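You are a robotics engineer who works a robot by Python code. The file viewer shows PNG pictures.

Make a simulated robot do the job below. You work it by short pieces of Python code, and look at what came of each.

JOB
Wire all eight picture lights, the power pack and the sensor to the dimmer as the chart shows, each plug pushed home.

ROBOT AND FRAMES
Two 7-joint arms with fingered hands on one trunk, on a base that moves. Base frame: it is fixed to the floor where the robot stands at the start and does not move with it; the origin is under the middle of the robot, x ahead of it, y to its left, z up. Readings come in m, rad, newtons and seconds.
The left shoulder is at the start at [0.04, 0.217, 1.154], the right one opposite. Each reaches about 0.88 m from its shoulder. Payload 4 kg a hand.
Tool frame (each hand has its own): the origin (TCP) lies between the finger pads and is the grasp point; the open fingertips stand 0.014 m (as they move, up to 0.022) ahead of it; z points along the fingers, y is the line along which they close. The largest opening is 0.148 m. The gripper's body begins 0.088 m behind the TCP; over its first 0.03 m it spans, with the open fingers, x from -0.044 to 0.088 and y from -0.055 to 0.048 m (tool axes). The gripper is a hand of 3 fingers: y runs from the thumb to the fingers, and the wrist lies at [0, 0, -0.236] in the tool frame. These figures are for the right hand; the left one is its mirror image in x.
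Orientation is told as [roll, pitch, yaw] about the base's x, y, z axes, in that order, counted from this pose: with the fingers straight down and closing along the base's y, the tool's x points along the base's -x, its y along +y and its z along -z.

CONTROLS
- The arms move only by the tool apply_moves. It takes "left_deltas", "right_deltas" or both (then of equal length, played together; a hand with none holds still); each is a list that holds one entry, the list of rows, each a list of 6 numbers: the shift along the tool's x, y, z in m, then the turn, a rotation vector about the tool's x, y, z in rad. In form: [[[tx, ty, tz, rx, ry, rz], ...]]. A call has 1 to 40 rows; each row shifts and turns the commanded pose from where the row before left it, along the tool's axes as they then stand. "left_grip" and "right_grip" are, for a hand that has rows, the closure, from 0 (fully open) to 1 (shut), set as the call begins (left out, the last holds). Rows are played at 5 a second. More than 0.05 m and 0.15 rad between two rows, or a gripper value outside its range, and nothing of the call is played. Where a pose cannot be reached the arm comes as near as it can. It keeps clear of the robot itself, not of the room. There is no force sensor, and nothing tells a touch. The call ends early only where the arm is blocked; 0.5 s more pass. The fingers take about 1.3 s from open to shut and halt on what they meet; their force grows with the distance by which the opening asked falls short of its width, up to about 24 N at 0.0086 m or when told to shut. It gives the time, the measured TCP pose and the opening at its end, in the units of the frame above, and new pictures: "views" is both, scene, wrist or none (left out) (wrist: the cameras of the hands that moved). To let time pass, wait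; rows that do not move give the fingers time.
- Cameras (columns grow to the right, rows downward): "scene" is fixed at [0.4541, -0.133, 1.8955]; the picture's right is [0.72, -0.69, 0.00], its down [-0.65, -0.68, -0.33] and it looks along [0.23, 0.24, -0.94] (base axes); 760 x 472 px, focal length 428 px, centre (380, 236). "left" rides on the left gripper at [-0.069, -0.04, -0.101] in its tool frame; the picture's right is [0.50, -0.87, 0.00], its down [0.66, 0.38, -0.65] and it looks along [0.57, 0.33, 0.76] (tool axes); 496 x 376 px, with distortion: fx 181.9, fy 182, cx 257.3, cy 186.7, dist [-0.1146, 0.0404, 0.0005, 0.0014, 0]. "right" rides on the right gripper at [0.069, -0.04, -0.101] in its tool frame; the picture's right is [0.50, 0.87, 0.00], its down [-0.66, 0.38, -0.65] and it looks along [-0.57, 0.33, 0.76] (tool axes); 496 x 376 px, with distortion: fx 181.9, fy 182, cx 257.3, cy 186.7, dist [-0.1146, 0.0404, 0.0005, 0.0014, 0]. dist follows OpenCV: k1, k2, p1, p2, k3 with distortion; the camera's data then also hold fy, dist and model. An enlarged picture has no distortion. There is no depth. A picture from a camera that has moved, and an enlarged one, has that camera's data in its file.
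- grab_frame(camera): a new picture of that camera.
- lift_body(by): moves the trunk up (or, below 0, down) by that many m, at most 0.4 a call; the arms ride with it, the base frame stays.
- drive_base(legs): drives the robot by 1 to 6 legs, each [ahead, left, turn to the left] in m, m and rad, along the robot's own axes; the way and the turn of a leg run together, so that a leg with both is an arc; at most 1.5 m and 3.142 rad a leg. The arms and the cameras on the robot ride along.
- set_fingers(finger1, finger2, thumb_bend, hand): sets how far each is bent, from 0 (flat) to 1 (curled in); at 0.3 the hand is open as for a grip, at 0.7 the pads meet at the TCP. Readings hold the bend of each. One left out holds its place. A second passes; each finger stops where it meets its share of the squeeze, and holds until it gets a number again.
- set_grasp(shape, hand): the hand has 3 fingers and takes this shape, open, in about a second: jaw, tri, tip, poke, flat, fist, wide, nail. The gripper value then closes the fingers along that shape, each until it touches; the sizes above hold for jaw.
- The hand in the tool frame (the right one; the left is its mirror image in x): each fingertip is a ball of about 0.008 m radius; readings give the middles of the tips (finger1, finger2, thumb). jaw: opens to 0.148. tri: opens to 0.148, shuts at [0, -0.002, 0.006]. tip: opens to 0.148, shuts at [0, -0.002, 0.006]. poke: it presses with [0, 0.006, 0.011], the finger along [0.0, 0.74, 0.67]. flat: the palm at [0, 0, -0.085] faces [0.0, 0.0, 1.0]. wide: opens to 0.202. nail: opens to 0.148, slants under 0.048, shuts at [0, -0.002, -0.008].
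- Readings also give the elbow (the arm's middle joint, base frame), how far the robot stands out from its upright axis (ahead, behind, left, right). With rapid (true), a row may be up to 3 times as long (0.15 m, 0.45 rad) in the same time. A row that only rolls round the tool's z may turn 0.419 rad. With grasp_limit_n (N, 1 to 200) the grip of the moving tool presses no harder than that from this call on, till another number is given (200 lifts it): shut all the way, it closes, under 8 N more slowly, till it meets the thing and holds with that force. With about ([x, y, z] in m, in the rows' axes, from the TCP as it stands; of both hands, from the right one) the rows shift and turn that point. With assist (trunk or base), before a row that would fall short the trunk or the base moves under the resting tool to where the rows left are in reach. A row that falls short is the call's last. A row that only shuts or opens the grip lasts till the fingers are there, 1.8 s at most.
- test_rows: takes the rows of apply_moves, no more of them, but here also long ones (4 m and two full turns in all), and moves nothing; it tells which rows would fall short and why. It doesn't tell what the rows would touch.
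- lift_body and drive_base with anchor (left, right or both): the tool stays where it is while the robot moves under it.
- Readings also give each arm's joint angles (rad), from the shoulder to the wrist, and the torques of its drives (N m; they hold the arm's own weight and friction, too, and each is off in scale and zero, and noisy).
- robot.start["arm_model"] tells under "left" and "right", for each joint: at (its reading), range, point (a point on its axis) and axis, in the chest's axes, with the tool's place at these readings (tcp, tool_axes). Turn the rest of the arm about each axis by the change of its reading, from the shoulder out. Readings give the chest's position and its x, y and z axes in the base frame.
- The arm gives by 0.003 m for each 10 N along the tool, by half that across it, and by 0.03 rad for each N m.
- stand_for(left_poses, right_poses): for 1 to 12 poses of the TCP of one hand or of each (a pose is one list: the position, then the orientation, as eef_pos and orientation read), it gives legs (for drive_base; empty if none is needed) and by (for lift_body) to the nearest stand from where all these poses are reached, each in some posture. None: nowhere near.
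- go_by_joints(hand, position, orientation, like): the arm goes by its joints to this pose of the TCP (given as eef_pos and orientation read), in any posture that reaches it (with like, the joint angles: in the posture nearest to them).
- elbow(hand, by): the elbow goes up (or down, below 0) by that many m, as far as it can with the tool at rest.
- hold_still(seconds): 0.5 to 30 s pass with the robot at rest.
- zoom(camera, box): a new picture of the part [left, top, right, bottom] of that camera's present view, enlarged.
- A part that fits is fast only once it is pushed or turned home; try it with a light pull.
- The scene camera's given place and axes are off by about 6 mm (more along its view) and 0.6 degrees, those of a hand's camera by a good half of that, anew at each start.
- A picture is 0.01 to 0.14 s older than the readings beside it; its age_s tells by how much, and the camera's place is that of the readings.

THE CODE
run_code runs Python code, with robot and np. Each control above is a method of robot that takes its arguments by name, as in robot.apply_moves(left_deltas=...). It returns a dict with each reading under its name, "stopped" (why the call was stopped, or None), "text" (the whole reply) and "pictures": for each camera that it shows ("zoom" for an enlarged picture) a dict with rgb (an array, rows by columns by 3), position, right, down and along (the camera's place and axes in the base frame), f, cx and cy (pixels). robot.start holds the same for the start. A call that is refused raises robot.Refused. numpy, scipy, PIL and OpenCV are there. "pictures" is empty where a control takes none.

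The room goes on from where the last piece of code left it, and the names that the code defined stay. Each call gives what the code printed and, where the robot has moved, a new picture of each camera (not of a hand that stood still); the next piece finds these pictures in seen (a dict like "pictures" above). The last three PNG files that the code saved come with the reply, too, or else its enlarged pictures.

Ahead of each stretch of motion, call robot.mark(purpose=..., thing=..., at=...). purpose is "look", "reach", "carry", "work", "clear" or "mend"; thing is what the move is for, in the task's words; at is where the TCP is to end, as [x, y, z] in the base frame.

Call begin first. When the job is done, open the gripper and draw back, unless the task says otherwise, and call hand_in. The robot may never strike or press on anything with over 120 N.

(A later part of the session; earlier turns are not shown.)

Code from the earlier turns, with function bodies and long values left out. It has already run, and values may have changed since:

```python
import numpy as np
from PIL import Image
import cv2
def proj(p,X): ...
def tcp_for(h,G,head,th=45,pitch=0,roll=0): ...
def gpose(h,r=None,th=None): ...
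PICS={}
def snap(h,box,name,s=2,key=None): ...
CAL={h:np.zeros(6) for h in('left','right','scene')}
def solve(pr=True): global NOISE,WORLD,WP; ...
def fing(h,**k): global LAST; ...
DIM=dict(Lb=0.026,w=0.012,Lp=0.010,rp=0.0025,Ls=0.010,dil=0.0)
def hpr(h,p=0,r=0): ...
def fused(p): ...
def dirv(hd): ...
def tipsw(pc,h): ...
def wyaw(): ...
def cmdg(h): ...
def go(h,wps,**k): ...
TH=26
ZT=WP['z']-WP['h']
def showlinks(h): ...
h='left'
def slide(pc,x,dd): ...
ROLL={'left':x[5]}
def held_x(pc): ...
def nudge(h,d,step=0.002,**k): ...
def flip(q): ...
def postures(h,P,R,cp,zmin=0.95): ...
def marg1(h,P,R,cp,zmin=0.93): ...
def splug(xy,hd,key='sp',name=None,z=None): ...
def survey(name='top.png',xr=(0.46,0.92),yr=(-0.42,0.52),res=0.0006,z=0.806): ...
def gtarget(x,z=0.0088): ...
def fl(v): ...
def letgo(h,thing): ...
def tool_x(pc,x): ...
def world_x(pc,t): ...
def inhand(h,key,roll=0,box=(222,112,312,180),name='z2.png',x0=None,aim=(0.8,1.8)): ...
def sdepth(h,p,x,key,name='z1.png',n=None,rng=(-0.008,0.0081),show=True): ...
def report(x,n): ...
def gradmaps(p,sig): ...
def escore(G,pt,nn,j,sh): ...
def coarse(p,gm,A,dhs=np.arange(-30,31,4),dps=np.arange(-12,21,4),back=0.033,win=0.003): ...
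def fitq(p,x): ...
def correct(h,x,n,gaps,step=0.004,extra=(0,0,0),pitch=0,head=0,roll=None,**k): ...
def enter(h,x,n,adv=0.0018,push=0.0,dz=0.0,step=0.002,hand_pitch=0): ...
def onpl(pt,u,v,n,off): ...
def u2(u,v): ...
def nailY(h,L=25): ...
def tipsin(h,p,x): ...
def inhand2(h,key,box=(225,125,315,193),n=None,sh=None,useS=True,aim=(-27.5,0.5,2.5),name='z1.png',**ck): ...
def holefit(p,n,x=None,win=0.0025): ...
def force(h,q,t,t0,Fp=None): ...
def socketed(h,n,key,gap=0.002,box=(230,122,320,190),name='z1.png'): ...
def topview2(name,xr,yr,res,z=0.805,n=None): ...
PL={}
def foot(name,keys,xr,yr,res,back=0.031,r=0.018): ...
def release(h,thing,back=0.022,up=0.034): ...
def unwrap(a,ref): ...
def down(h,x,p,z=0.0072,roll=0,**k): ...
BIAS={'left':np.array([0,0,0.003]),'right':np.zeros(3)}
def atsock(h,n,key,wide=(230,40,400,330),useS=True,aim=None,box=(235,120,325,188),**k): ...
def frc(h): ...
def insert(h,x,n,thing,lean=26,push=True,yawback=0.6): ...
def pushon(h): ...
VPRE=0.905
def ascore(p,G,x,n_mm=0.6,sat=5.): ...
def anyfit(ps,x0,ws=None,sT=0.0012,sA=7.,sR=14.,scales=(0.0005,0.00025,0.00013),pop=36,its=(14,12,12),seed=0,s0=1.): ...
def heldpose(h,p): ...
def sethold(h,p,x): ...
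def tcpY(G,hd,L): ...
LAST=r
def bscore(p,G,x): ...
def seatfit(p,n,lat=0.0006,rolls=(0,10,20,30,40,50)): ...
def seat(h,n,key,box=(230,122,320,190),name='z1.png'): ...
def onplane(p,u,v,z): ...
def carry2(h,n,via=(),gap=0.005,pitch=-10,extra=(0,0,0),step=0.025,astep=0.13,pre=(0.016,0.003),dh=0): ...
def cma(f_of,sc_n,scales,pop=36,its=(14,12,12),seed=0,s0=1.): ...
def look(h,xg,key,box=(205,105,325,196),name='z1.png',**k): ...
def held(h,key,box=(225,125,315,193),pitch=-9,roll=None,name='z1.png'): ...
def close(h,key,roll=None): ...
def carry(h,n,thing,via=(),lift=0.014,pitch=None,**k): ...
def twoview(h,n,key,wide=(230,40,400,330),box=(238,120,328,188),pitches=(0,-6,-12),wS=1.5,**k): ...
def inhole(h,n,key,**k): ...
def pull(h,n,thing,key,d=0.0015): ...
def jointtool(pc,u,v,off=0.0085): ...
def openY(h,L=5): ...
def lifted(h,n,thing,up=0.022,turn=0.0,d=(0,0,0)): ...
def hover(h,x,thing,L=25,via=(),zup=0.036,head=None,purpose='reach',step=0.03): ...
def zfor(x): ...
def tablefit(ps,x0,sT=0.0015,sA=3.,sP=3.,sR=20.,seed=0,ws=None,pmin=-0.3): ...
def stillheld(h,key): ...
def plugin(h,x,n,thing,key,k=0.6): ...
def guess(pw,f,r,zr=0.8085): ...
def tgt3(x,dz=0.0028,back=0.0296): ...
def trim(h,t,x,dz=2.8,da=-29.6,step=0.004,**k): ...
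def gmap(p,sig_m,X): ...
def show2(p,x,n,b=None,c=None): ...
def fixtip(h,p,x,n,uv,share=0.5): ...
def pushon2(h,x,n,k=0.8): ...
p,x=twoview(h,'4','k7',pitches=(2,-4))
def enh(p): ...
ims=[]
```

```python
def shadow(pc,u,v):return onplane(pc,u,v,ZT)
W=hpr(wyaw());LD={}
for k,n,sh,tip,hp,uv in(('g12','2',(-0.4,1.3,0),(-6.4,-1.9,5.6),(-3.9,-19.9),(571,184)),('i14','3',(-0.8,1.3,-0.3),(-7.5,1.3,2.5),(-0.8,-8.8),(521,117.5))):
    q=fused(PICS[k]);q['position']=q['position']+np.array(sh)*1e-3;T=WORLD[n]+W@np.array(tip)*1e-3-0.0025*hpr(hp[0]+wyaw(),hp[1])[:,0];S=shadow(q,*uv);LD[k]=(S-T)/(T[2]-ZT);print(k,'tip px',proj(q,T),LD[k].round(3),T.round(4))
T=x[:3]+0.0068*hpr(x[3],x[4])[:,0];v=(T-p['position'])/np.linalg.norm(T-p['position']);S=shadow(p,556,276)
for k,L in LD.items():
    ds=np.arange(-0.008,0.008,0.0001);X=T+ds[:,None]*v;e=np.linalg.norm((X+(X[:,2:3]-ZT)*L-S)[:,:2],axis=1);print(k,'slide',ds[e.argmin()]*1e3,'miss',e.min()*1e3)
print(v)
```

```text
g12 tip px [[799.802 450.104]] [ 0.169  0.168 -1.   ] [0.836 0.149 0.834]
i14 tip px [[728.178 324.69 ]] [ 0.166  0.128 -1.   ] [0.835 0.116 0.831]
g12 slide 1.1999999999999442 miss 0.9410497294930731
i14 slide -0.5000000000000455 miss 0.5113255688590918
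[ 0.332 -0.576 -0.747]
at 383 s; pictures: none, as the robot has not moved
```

```python
def plugin(h,x,n,thing,key,k=0.7):
    import shutil
    r=insert(h,x,n,thing,lean=26,push=False);p,x=inhole(h,n,key+'a');shutil.move('z1.png','z0.png')
    u=hpr(x[3],x[4])[:,0];tip=x[:3]+u*DIM['Lp']-WORLD[n];v=x[:3]-p['position'];v/=np.linalg.norm(v);a=dirv(wyaw());vp=v-a*(v@a);s=-(tip@vp)/(vp@vp);t2=(tip+s*v)@hpr(wyaw())*1e3
    print('on the axis by a slide of',round(s*1e3,1),'tip',t2.round(1))
    if t2[0]>1.2 and np.hypot(t2[1],t2[2])<1.0 and abs(s)<0.0035 and abs(x[4])<8 and abs(x[3]-wyaw())<7:
        r=pushon2(h,x,n,k=k);seat(h,n,key+'b')
    else:print('not pushed')
    return p,x
x=slide(p,x,-0.0004)
p,x=plugin(h,x,'4','plug in dimmer port 4','k8')
```

```text
lean now 22.0 hand heading 5.1
t 386.4 None tcp [0.815 0.076 0.823] meas-cmd [-2.6 -2.1 -3.7] tq [23.1  0.7  7.2 -2.7 -1.  -1.3  0.1]
[[-0.0094, 0.0059, -0.0098], [0.0074, 0.0069, -0.0101]]
force [1.7 0.  3.9]
locate [ 0.3  1.2 -0.4] hole [-0.3  0.3 -0.2] 429 scene hole [-0.1  0.1  0. ] 179
 mono [204] -5.3 slide -1.4 both [204, 6] 204 mid [-34.4   1.2   2.7] tip-socket [ 2.9 -0.5 -0.6] F-socket [-6.4 -0.8 -1.4] head,pitch 1.5 -4.8
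in hand: yaw,pitch [-2.2 -3.8] tips [[-34.2, 9.6, 2.8], [-34.6, -7.2, 2.5]]
tip-socket [ 2.9 -0.5 -0.6] F-socket [-6.4 -0.8 -1.4] head,pitch 1.5 -4.8
on the axis by a slide of -0.9 tip [ 2.7 -0.1  0.1]
tail error [-0.   1.   3.2]
t 388.3 None tcp [0.826 0.077 0.827] meas-cmd [-8.2 -1.7 -4.8] tq [24.8  1.6  7.3 -6.7 -2.8 -3.3  0.1]
[[-0.0092, 0.01, -0.0103], [0.0074, 0.0116, -0.0102]]
force [15.7 -1.   1.7]
hand gap -1.5 147 117  scene gap 1.5 0 0
at 388 s; pictures: scene, left, z0.png, z1.png
```

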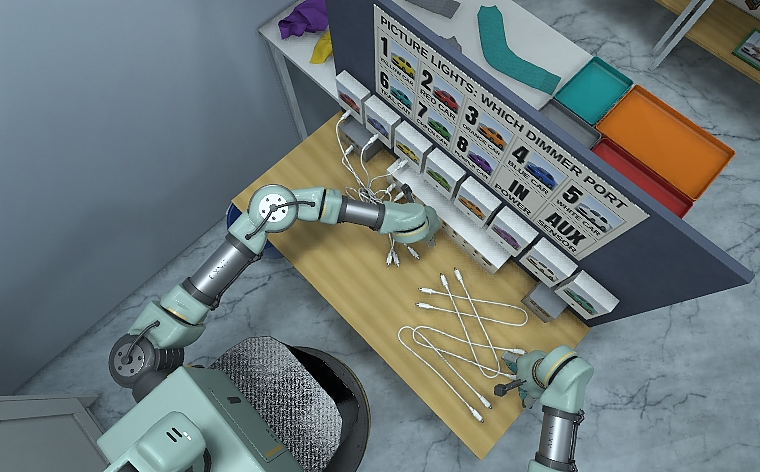

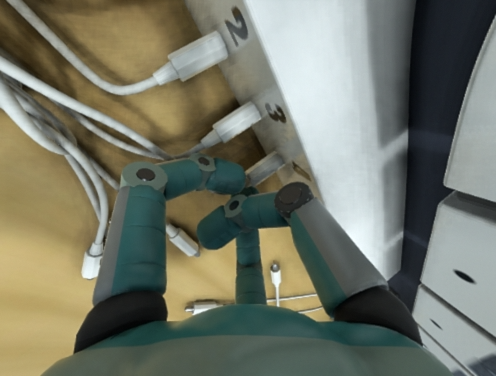

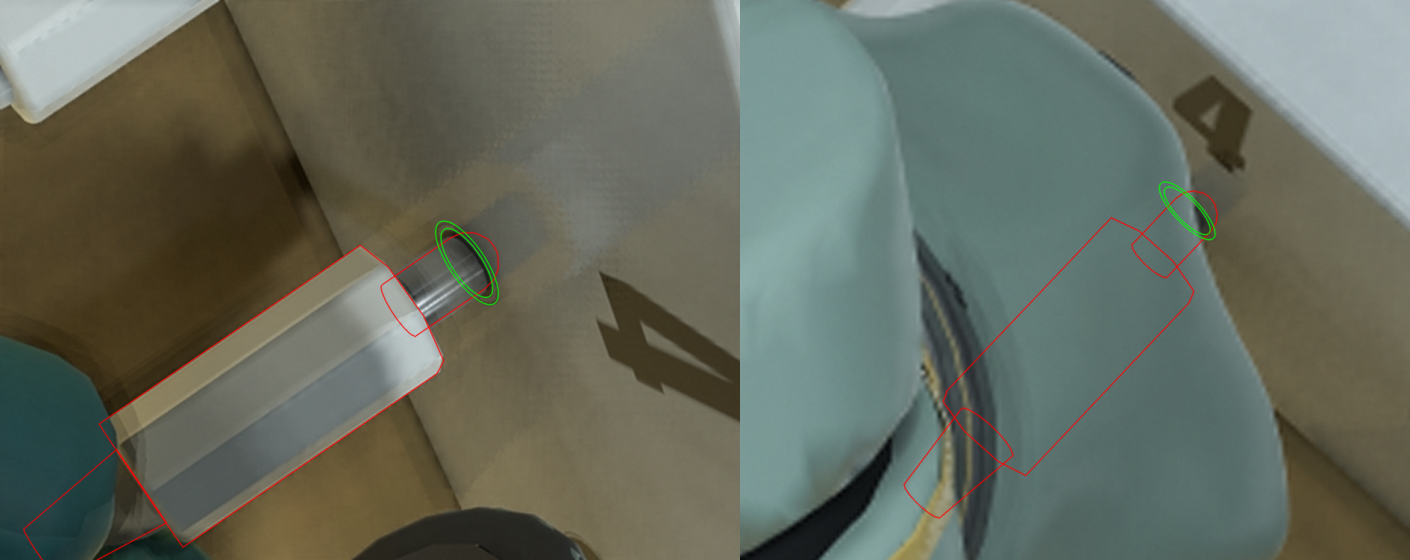

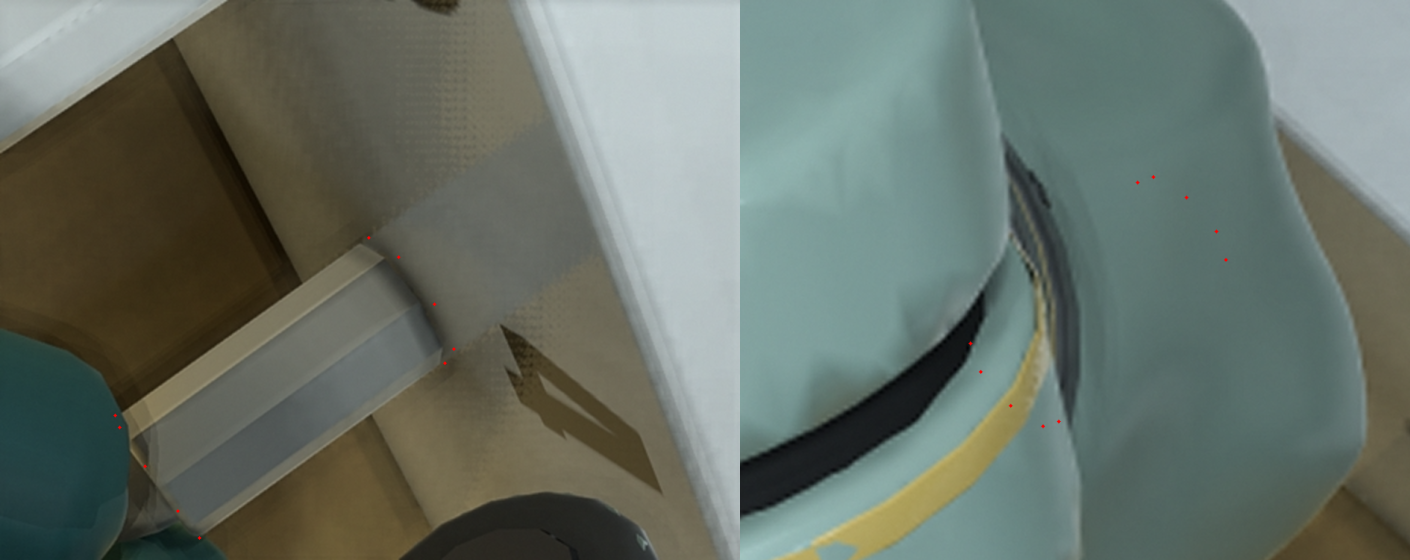

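```python
_=pull(h,'4','plug in dimmer port 4','k9')
r=release(h,'plug in dimmer port 4')
topview2('top.png',(0.52,0.92),(-0.14,0.44),0.0005)
```

```text
t 389.4 None tcp [0.821 0.077 0.824] meas-cmd [ 1.4 -1.5 -4.5] tq [20.2 -0.1  7.2 -0.7  0.2 -0.3  0.2]
force [-4.9 -0.   2.5]
hand gap 0.25 145 112  scene gap -0.25 7 1
bend [0.65, 0.64, 0.99] r [0.018 0.02  0.028] z [ 0.005  0.006 -0.038] pair dist 0.0499
at 393 s; pictures: scene, left, z1.png, top.png
```

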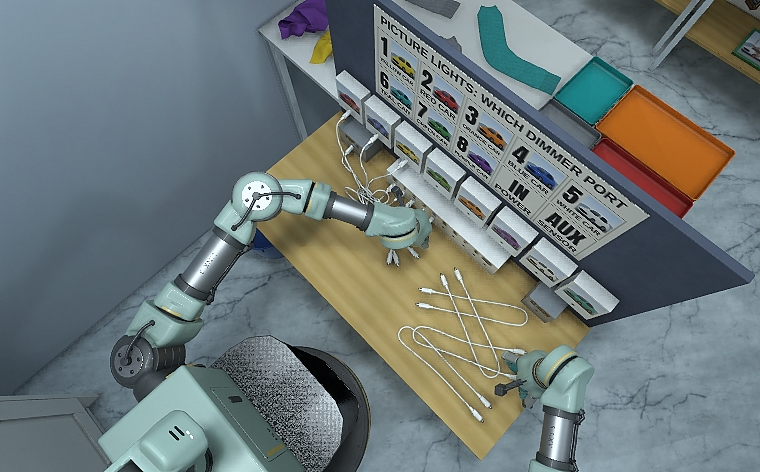

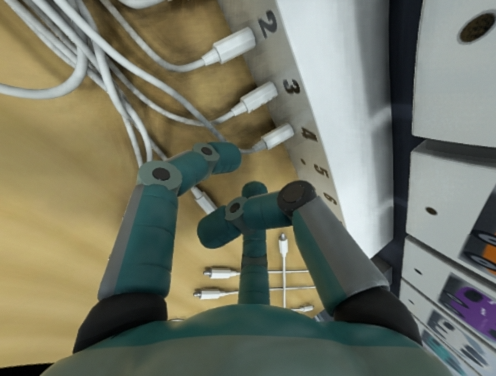

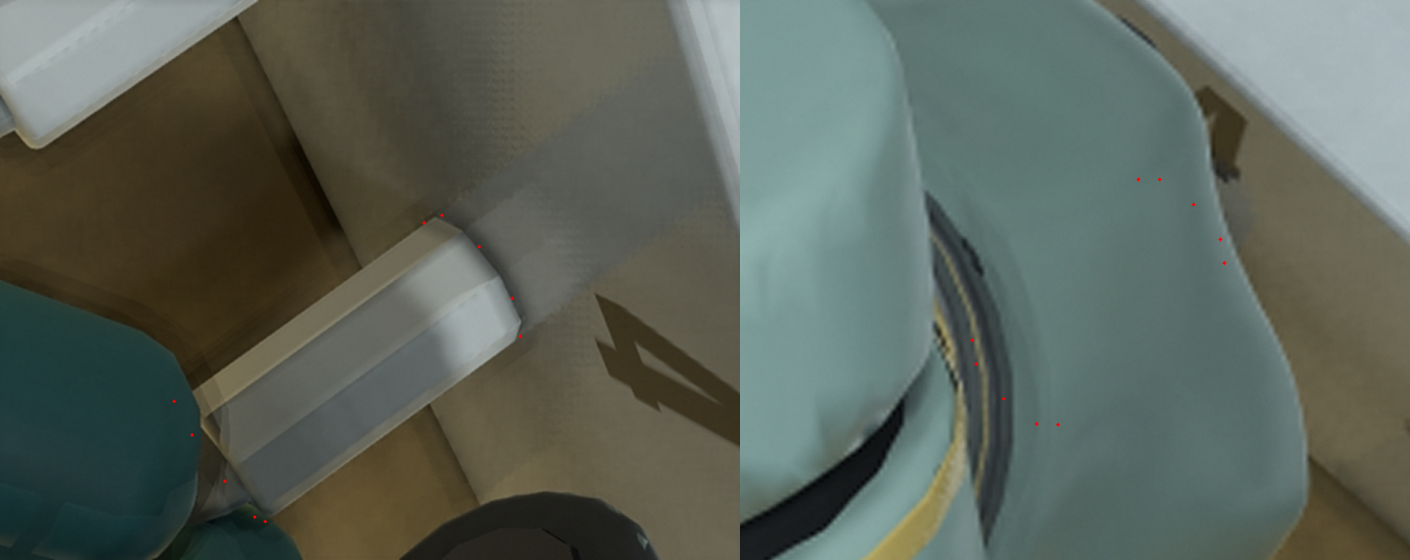

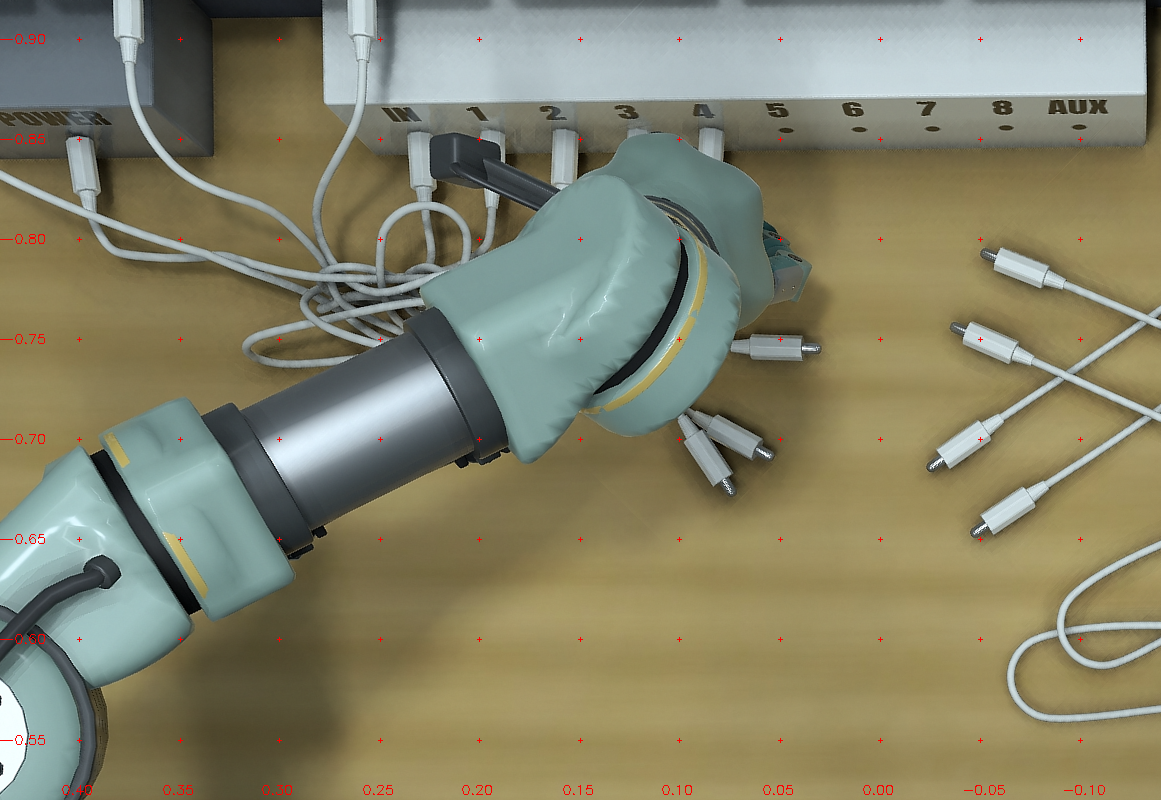

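```python
Gp=np.array([0.53,0.36,0.94]);robot.mark(purpose='clear',thing='left hand out of the way of the right one',at=fl(tcp_for(h,Gp,-20,TH)[0]))
r=go(h,[(np.array([0.70,0.12,0.915]),-5,0,0,0.035),(Gp,-20,0,0,0.045)])
topview2('top.png',(0.50,0.92),(-0.40,0.06),0.00036)
topview2('top2.png',(0.64,0.86),(0.0,0.36),0.00026,z=0.808)
_=seat(None,'4','k10',name='z1.png')
```

```text
t 397.0 left stop None G [0.527 0.358 0.94 ] hpr [-19.9   0.1   0.3] meas-cmd mm [-3.3 -1.7 -0.3] [0.13 0.13 0.34] q [ 2.38  1.42 -2.11  2.29 -2.    1.57  0.05] tq [ 6.2 -8.2  6.3 -1.8 -0.3 -0.5  0.2]
scene gap 0.5 92 67
at 397 s; pictures: scene, left, top.png, top2.png, z1.png
```

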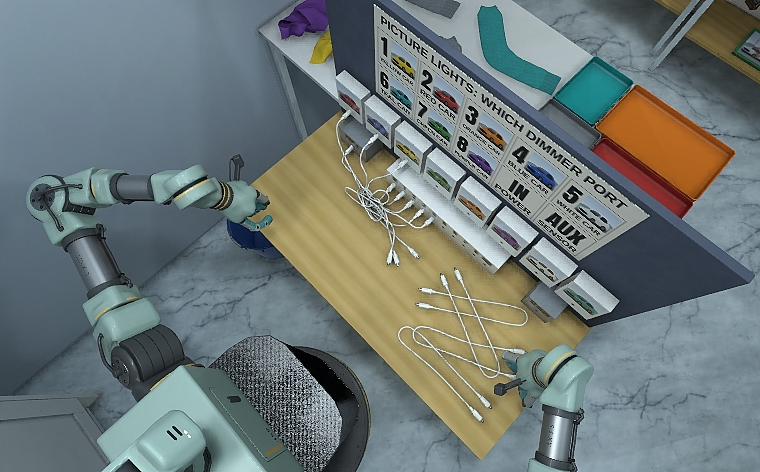

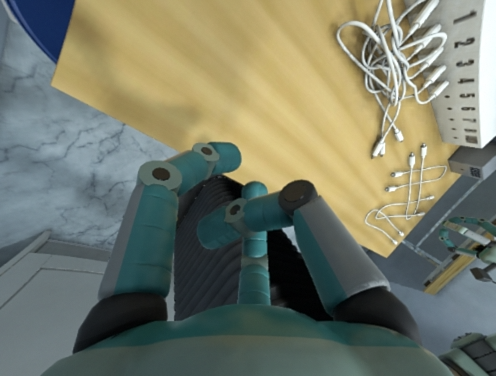

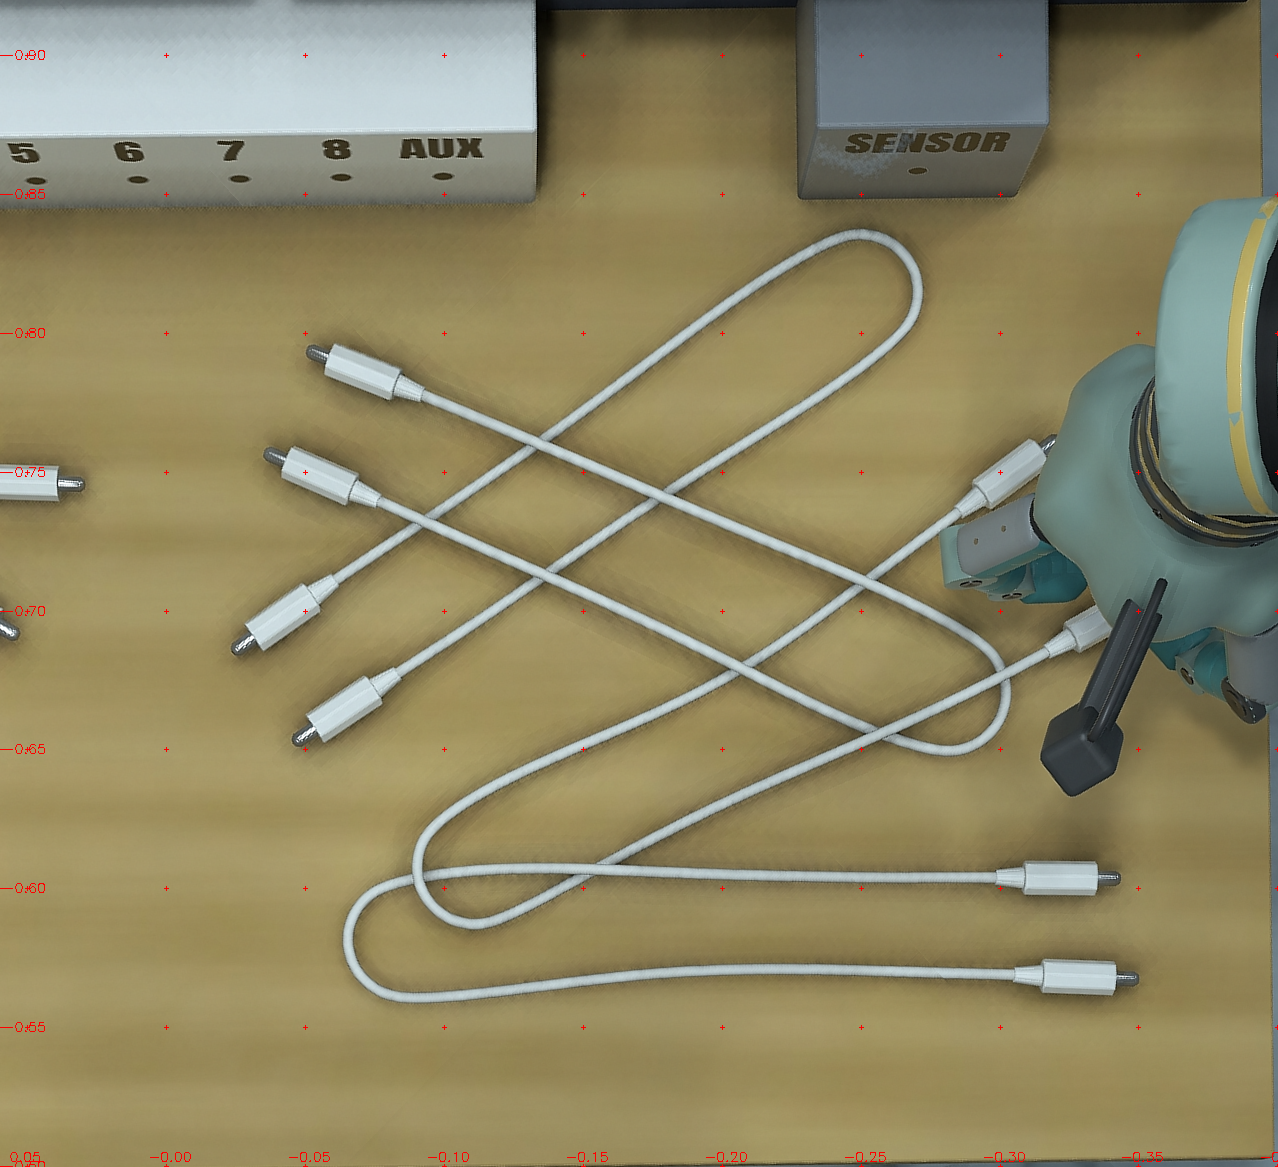

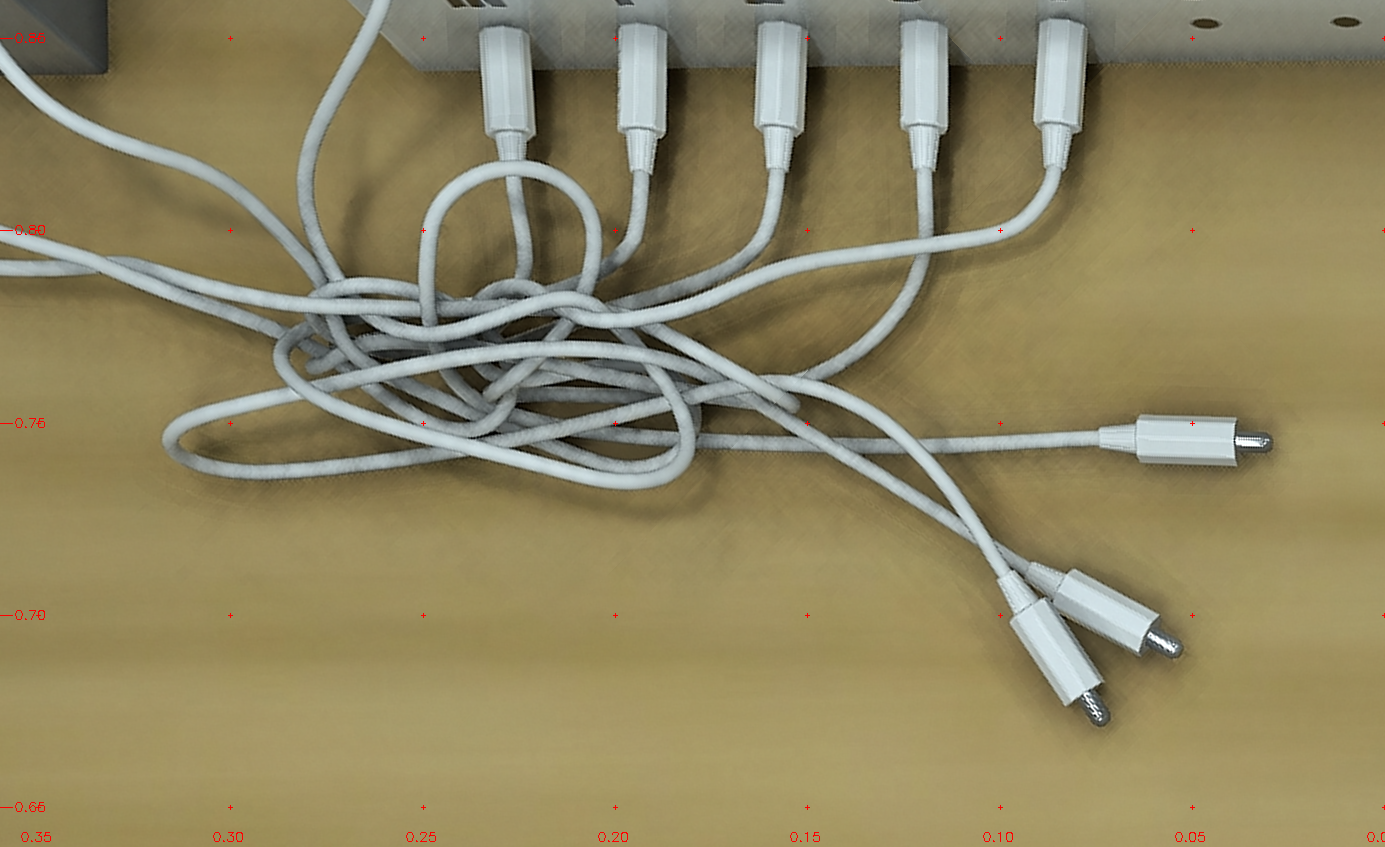

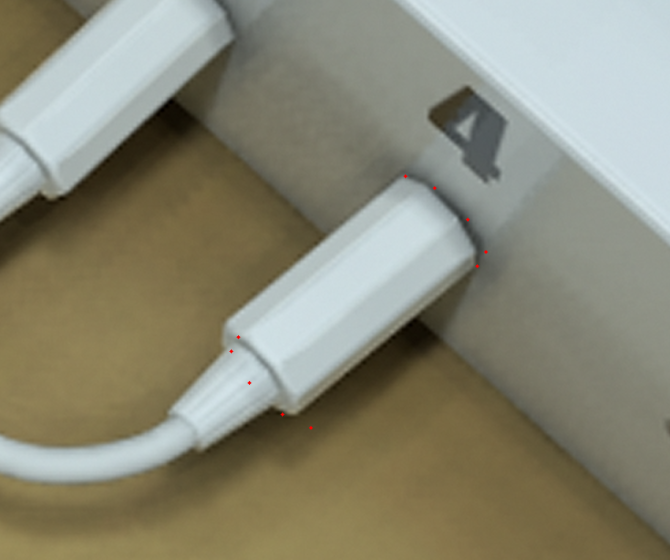

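```python
print(LAST['left_elbow']); print(CAL)
ims=[]
for k,xy,hd in(('H1',(0.79,-0.058),65),('H2',(0.753,-0.043),66),('G1',(0.69,-0.032),128),('G2',(0.657,-0.054),127),('J1',(0.604,-0.335),-90),('J2',(0.568,-0.341),-90)):
    PL[k],im=splug(xy,hd,key='sp'+k);ims.append(cv2.resize(im,(350,300)))
Image.fromarray(np.vstack([np.hstack(ims[:3]),np.hstack(ims[3:])])).save('z1.png')
h='right';nailY(h,25);print(cmdg(h),gpose(h))
cp0=np.array(LAST['chest position'])
for nm,G,hd,L in [(n,WORLD[n]-[0.022,0,0],0.7,26) for n in('5','6','8','AUX','SENSOR','purple','white','teal','orange')]+[(k,gtarget(PL[k]),PL[k][3],25) for k in('H1','G1','G2','J2')]:
    print(nm,postures('right',*tcpY(G,hd,L),cp0).get(1))
```

```text
[0.235, 0.5753, 1.1085]
{'left': array([ 0.002,  0.002,  0.004, -0.001,  0.003, -0.   ]), 'right': array([-0.   ,  0.002,  0.003,  0.006,  0.001,  0.005]), 'scene': array([-0.001, -0.005,  0.007,  0.   , -0.004,  0.01 ])}
scene plug [0.7902, -0.0589, 0.8074, 68.7342, 0.0, -16.4219] (0.3, [169])
scene plug [0.7533, -0.0436, 0.8074, 66.5924, 0.0, -18.9906] (0.28, [151])
scene plug [0.6903, -0.0316, 0.8074, 125.1734, 0.0, -9.0575] (0.61, [148])
scene plug [0.6575, -0.0535, 0.8074, 123.8048, 0.0, -5.7966] (0.51, [151])
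scene plug [0.6036, -0.3335, 0.8074, -90.7147, 0.0, -30.0592] (0.29, [176])
scene plug [0.5678, -0.3401, 0.8074, -92.1019, 0.0, 13.7474] (0.19, [168])
(array([ 0.705, -0.33 ,  0.883]), array([-144.309,   25.114,   -0.253])) (array([ 0.704, -0.33 ,  0.883]), array([-144.256,   25.115,   -0.127]))
5 (0.3, array([ 1.5, -0.1, -1.5,  0.8, -2.5,  1.5,  0.5]))
6 (0.41, array([ 1.5,  0. , -1.5,  0.9, -2.4,  1.5,  0.5]))
8 (0.59, array([ 1.6,  0.2, -1.8,  1.1, -2.2,  1.3,  0.6]))
AUX (0.67, array([ 1.6,  0.3, -1.8,  1.1, -2.2,  1.3,  0.6]))
SENSOR (0.75, array([ 1.6,  0.6, -1.8,  1.2, -2. ,  1.2,  0.3]))
purple (0.55, array([ 1.7,  0.2, -1.5,  0.8, -2.3,  1.6,  0.2]))
white (0.76, array([ 1.7,  0.4, -1.7,  0.9, -2.1,  1.5,  0.1]))
teal (0.81, array([ 1.7,  0.5, -1.7,  0.8, -2. ,  1.4, -0.1]))
orange (0.21, array([ 1.7, -0.2, -1.6,  0.4, -2.2,  1.5,  0.1]))
H1 (0.79, array([ 1.5,  0.4, -1.6,  1.1, -1.8,  1.3, -0.9]))
G1 (0.67, array([ 1.5,  0.3, -1.5,  1. , -1.8,  1.8, -2.1]))
G2 (0.82, array([ 1.5,  0.4, -1.5,  1.2, -1.8,  1.7, -1.9]))
J2 (0.5, array([ 1.8,  0.8, -2.1,  2. , -2.3,  2. ,  2.2]))
at 397 s; pictures: z1.png
```

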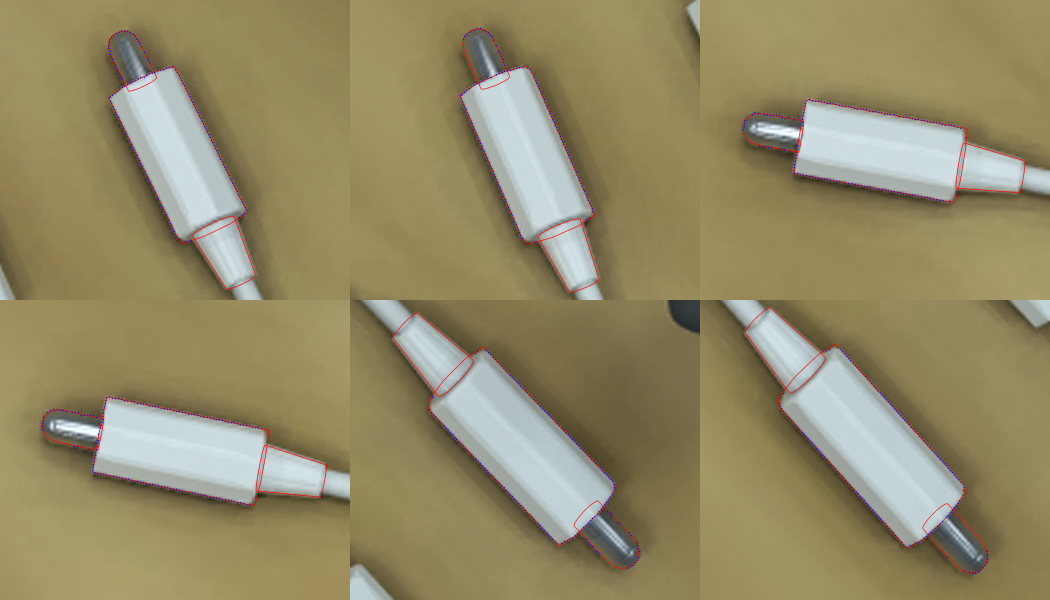

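```python
def hover(h,x,thing,L=25,via=(),zup=0.036,head=None,purpose='reach',step=0.03,**k):
    nailY(h,L);G=gtarget(x,0.0083);hd=x[3] if head is None else head;robot.mark(purpose=purpose,thing=thing,at=fl(tcp_for(h,G,hd,TH)[0]))
    G0,e0=cmdg(h);Gh=G+[0,0,zup]-0.004*dirv(hd);zz=max(G0[2],Gh[2])+0.012
    mid=(np.r_[(G0[:2]+Gh[:2])/2-[0.015,0],zz],(e0[0]+hd)/2,e0[1]/2,e0[2]/2,0.035)
    r=go(h,(list(via) or [mid])+[(Gh,hd,0,0,step)],astep=0.14,**{h+'_grip':VPRE},**k);T=np.array(r[h+'_fingertips'])
    if max(abs(T[:,2]+0.008))>0.0025 or abs(T[2][1]+0.015)>0.003:globals()['LAST']=robot.hold_still(seconds=0.5)
    r=fing(h,thumb_bend=1.0);print('elbow',r[h+'_elbow']);return r
h='right';ROLL['right']=0
r=hover(h,PL['H1'],'plug for the sensor',via=[(np.array([0.715,-0.21,0.885]),-35,10,0,0.035)],grasp_limit_n=200)
p,x=look(h,PL['H1'],'l1',sT=0.002);tipsin(h,p,x)
im=np.array(Image.open('z1.png'))
for u in proj(p,tipsw(p,h)):cv2.circle(im,tuple(u.astype(int)),4,(255,255,0),-1)
Image.fromarray(im).save('z1.png')
```

```text
t 403.6 right stop None G [ 0.777 -0.091  0.846] hpr [68.5 -0.2 -0.1] meas-cmd mm [-0.6 -0.3 -0.1] [-0.2  -0.21 -0.06] q [ 1.59  0.42 -1.63  1.16 -1.7   1.34 -0.89] tq [24.8  1.8  6.2 -1.  -0.2  0.  -0.2]
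bend [0.71, 0.71, 1.0] r [0.015 0.016 0.028] z [-0.008 -0.008 -0.038] pair dist 0.0395
elbow [0.5141, -0.3386, 1.0632]
hand plug [0.7902, -0.0618, 0.8074, 67.3769, -0.2499, -22.0721] [[201], [201]] vs guess [ 0.  -2.9  0.  -1.4 -0.2 -0. ]
tips in plug frame [[-29.9, -11.9, 37.9], [-32.2, 14.1, 37.5]]
at 405 s; pictures: scene, right, z1.png
```

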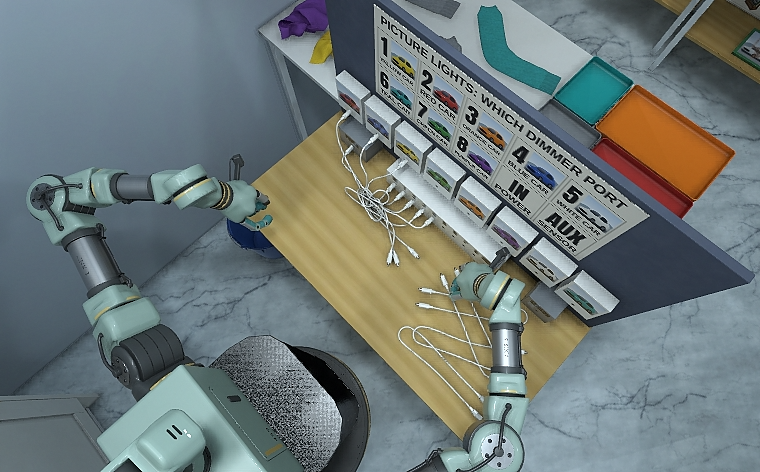

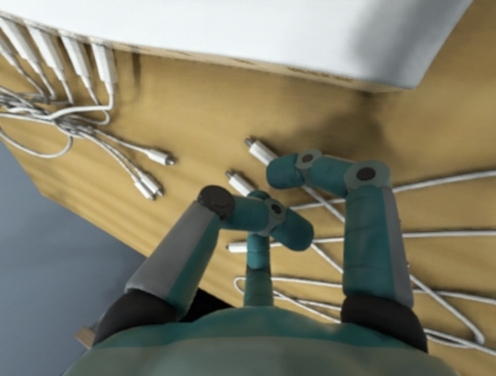

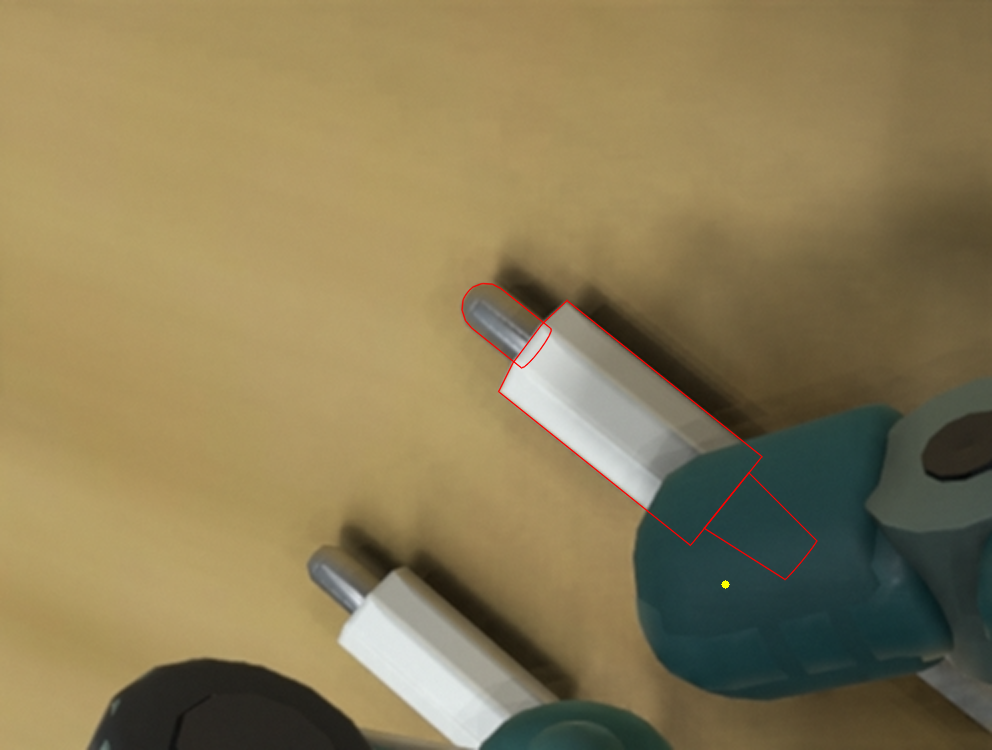

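```python
ims=[]
for k,hh in(('k1','left'),('i9','left'),('l1','right')):
    q=fused(PICS[k]);im=q['rgb'].copy();Tw=tipsw(q,hh)
    for X in Tw[:2]:
        u=proj(q,X)[0];rr=0.0075*q['f']/((X-q['position'])@q['along']);cv2.circle(im,tuple(u.astype(int)),int(rr),(255,255,0),1);cv2.circle(im,tuple(u.astype(int)),3,(255,255,0),-1)
    if hh=='right':im=im[:,::-1]
    ims.append(im[330:750,100:620]);print(k,q['tips'].tolist())
Image.fromarray(np.hstack(ims)).save('z1.png')
```

```text
k1 [[-0.0132, 0.0078, -0.0075], [0.0123, 0.008, -0.0072], [0.0002, 0.0264, -0.034]]
i9 [[-0.0129, 0.0073, -0.0074], [0.0128, 0.0067, -0.0074], [-0.0004, 0.0258, -0.0353]]
l1 [[0.0129, 0.0068, -0.008], [-0.0131, 0.0086, -0.0084], [-0.0003, 0.0282, -0.0385]]
at 405 s; pictures: z1.png
```

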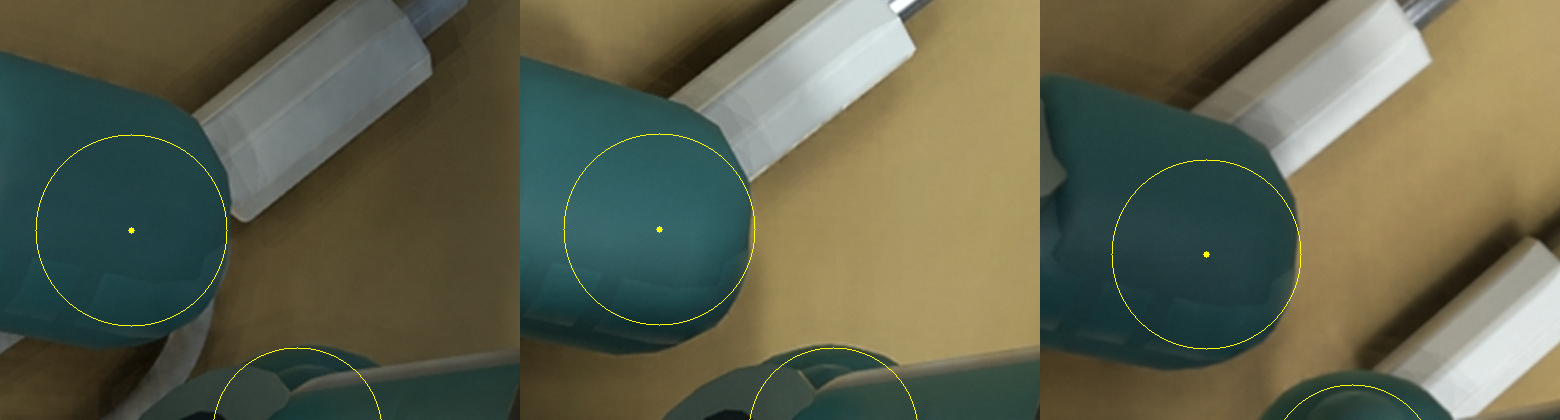

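```python
ph=p;xh=x.copy();r=down(h,x,p,z=zfor(x))
p,x=look(h,x,'l2',box=(215,115,325,198));t=tipsin(h,p,x)
def zcheck(ph,xh,p,x):
    A=[];B=[]
    for q,xx in((ph,xh),(p,x)):
        X=xx[:3]-0.008*dirv(xx[3]);v=X-q['position'];A.append(X);B.append(v/v[2])
    d=(A[1]-A[0])[:2];e=(B[0]-B[1])[:2];dz=d@e/(e@e);print('table higher by',round(dz*1e3,1),'miss',((d-dz*e)*1e3).round(1),'lever',round(np.linalg.norm(e),2))
zcheck(ph,xh,p,x)
```

```text
t 406.4 right stop None G [ 0.78  -0.089  0.81 ] hpr [67.4  0.  -0.1] meas-cmd mm [ 0.9  0.3 -0.7] [-0.18 -0.1  -0.05] q [ 1.54  0.41 -1.64  1.14 -1.72  1.29 -0.86] tq [23.9  0.5  6.  -0.9 -0.2 -0.1 -0.2]
force [ 0.7  0.5 -0.6] [[0.0129, 0.0068, -0.008], [-0.0131, 0.0086, -0.0084]]
hand plug [0.7903, -0.0611, 0.8074, 67.8846, 0.498, -16.6098] [[213], [213]] vs guess [0.1 0.7 0.  0.5 0.7 0. ]
tips in plug frame [[-28.8, -13.3, 2.3], [-30.3, 12.8, 1.9]]
table higher by 1.5 miss [0.4 0.6] lever 0.18
at 406 s; pictures: scene, right, z1.png
```

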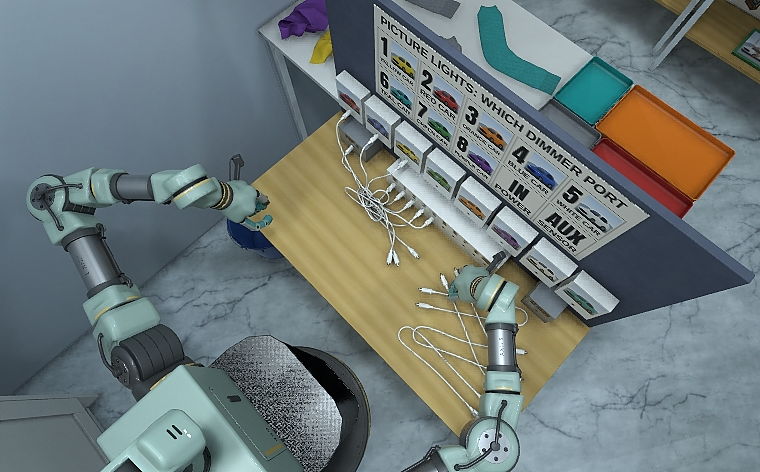

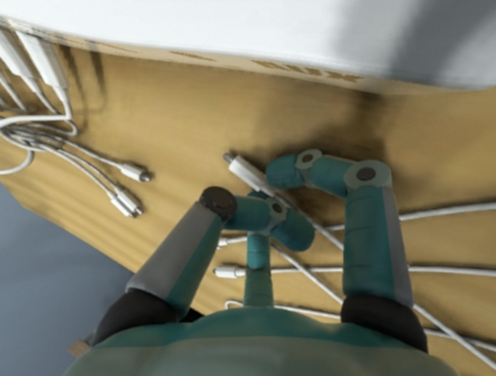

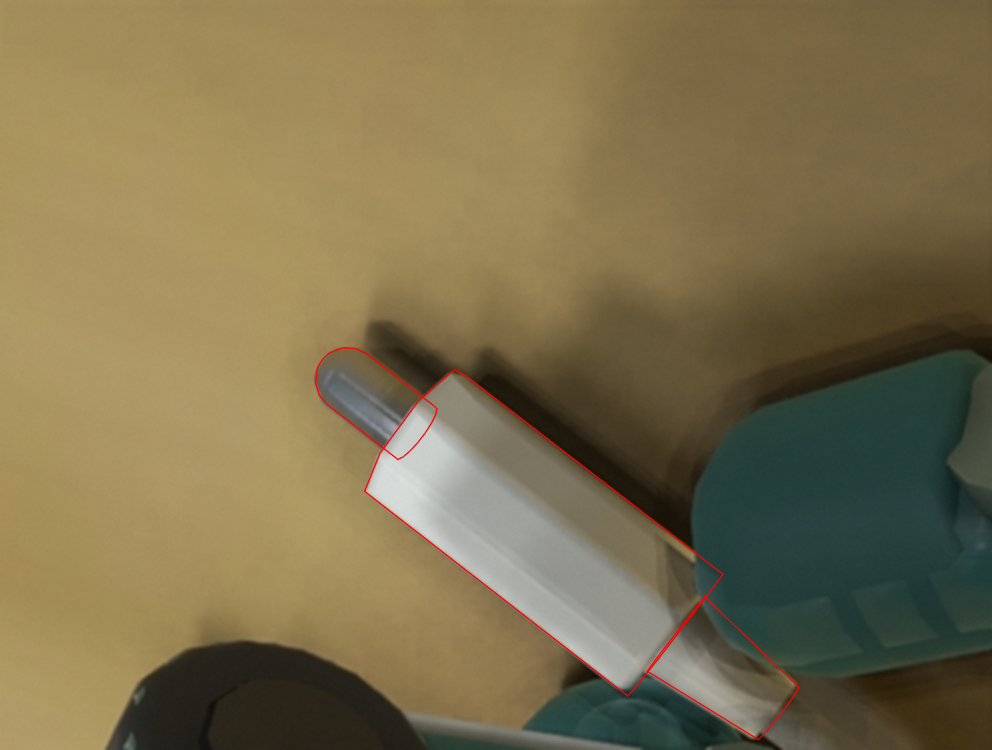

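```python
r=trim(h,t,x,dz=2.9)
p,x=look(h,x,'l3',box=(215,115,325,198),name=None);t=tipsin(h,p,x)
if 2.0<t[:,2].mean()<3.9:p,x=close(h,'l4',roll=x[5])
```

```text
trim [-0.1  0.3  0.8]
t 407.1 right stop None G [ 0.78  -0.089  0.811] hpr [67.4  0.  -0.1] meas-cmd mm [ 0.9 -0.2 -0.9] [-0.18 -0.1  -0.05] q [ 1.54  0.41 -1.64  1.14 -1.72  1.29 -0.86] tq [24.4  1.9  6.1 -0.5 -0.1 -0.1 -0.2]
hand plug [0.7903, -0.061, 0.8074, 67.818, 0.3124, -16.0771] [[219], [219]] vs guess [-0.   0.1  0.  -0.1 -0.2  0. ]
tips in plug frame [[-29.3, -13.3, 2.9], [-30.9, 12.7, 2.5]]
bend [0.75, 0.75, 1.0] r [0.008 0.009 0.028] z [-0.01  -0.011 -0.04 ] pair dist 0.0411
[[0.0081, 0.0015, -0.0103], [-0.0088, 0.001, -0.0112]] tip distance 16.9
score [[238], [238]] slide -1.3 in hand: yaw,pitch [-1. -3.] tips [[-32.8, -8.6, 1.9], [-33.0, 8.3, 3.0]]
at 408 s; pictures: scene, z1.png
```

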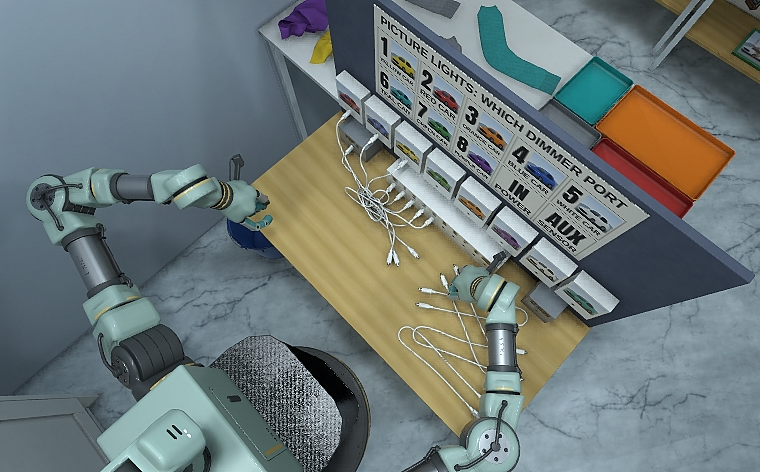

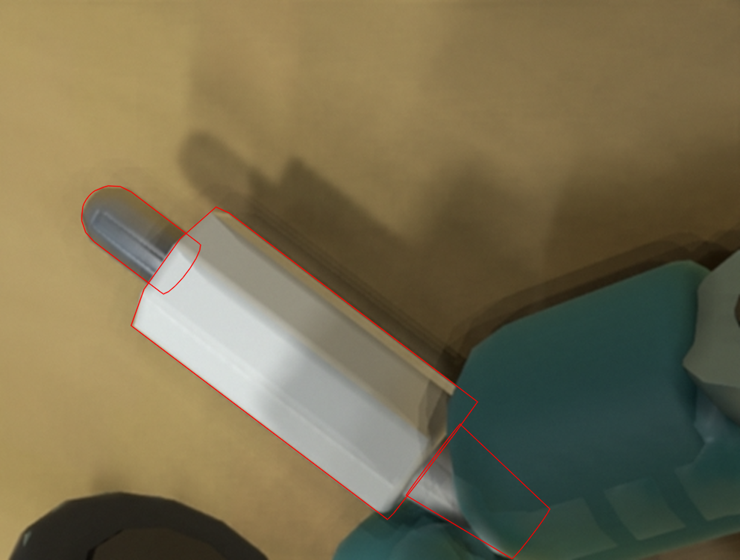

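```python
BIAS['right']=np.array([0,0,0.0])
r=carry(h,'SENSOR','cable for the sensor',via=[((0.783,-0.135,0.848),42),((0.805,-0.235,0.842),11)],gap=0.006,pitch=-1,pre=(0.012,0.003));frc(h)
p,x=twoview(h,'SENSOR','l5',pitches=(0,-6))
```

```text
t 411.2 right stop None G [ 0.835 -0.267  0.831] hpr [ 0.9 -0.9 -0.2] meas-cmd mm [ 0.1 -0.3  1.3] [ 0.25  0.12 -0.15] q [ 1.62  0.66 -1.71  1.34 -2.15  1.35  0.32] tq [23.3  0.6  6.5 -0.8 -0.6 -0.3 -0.3]
[[0.0081, 0.0015, -0.0103], [-0.0088, 0.001, -0.0112]] tip distance 16.9 elbow [0.4739, -0.418, 1.0701]
force [ 1.1 -0.5 -0.5]
locate [ 0.1 -0.  -0.5] hole [0.3 1.5 1. ] 476 scene hole [0.1 0.1 0.1] 304
 mono [199] -1.1 slide -1.4 both [199, 1] 198 mid [-33.1  -0.5   2.9] tip-socket [-5.5  1.   1.8] F-socket [-14.9   1.    1.7] head,pitch 0.1 -1.1
 mono [200] -1.0 slide -1.0 both [199, 1] 199 mid [-33.   -0.    2.2] tip-socket [-5.7  0.8  2.2] F-socket [-15.    0.7   2.1] head,pitch 0.6 -0.5
in hand: yaw,pitch [-0.7 -2.5] tips [[-32.9, -8.5, 1.7], [-33.0, 8.4, 2.7]]
tip-socket [-5.7  0.8  2.2] F-socket [-15.    0.7   2.1] head,pitch 0.6 -0.5
at 411 s; pictures: scene, right, z1.png
```

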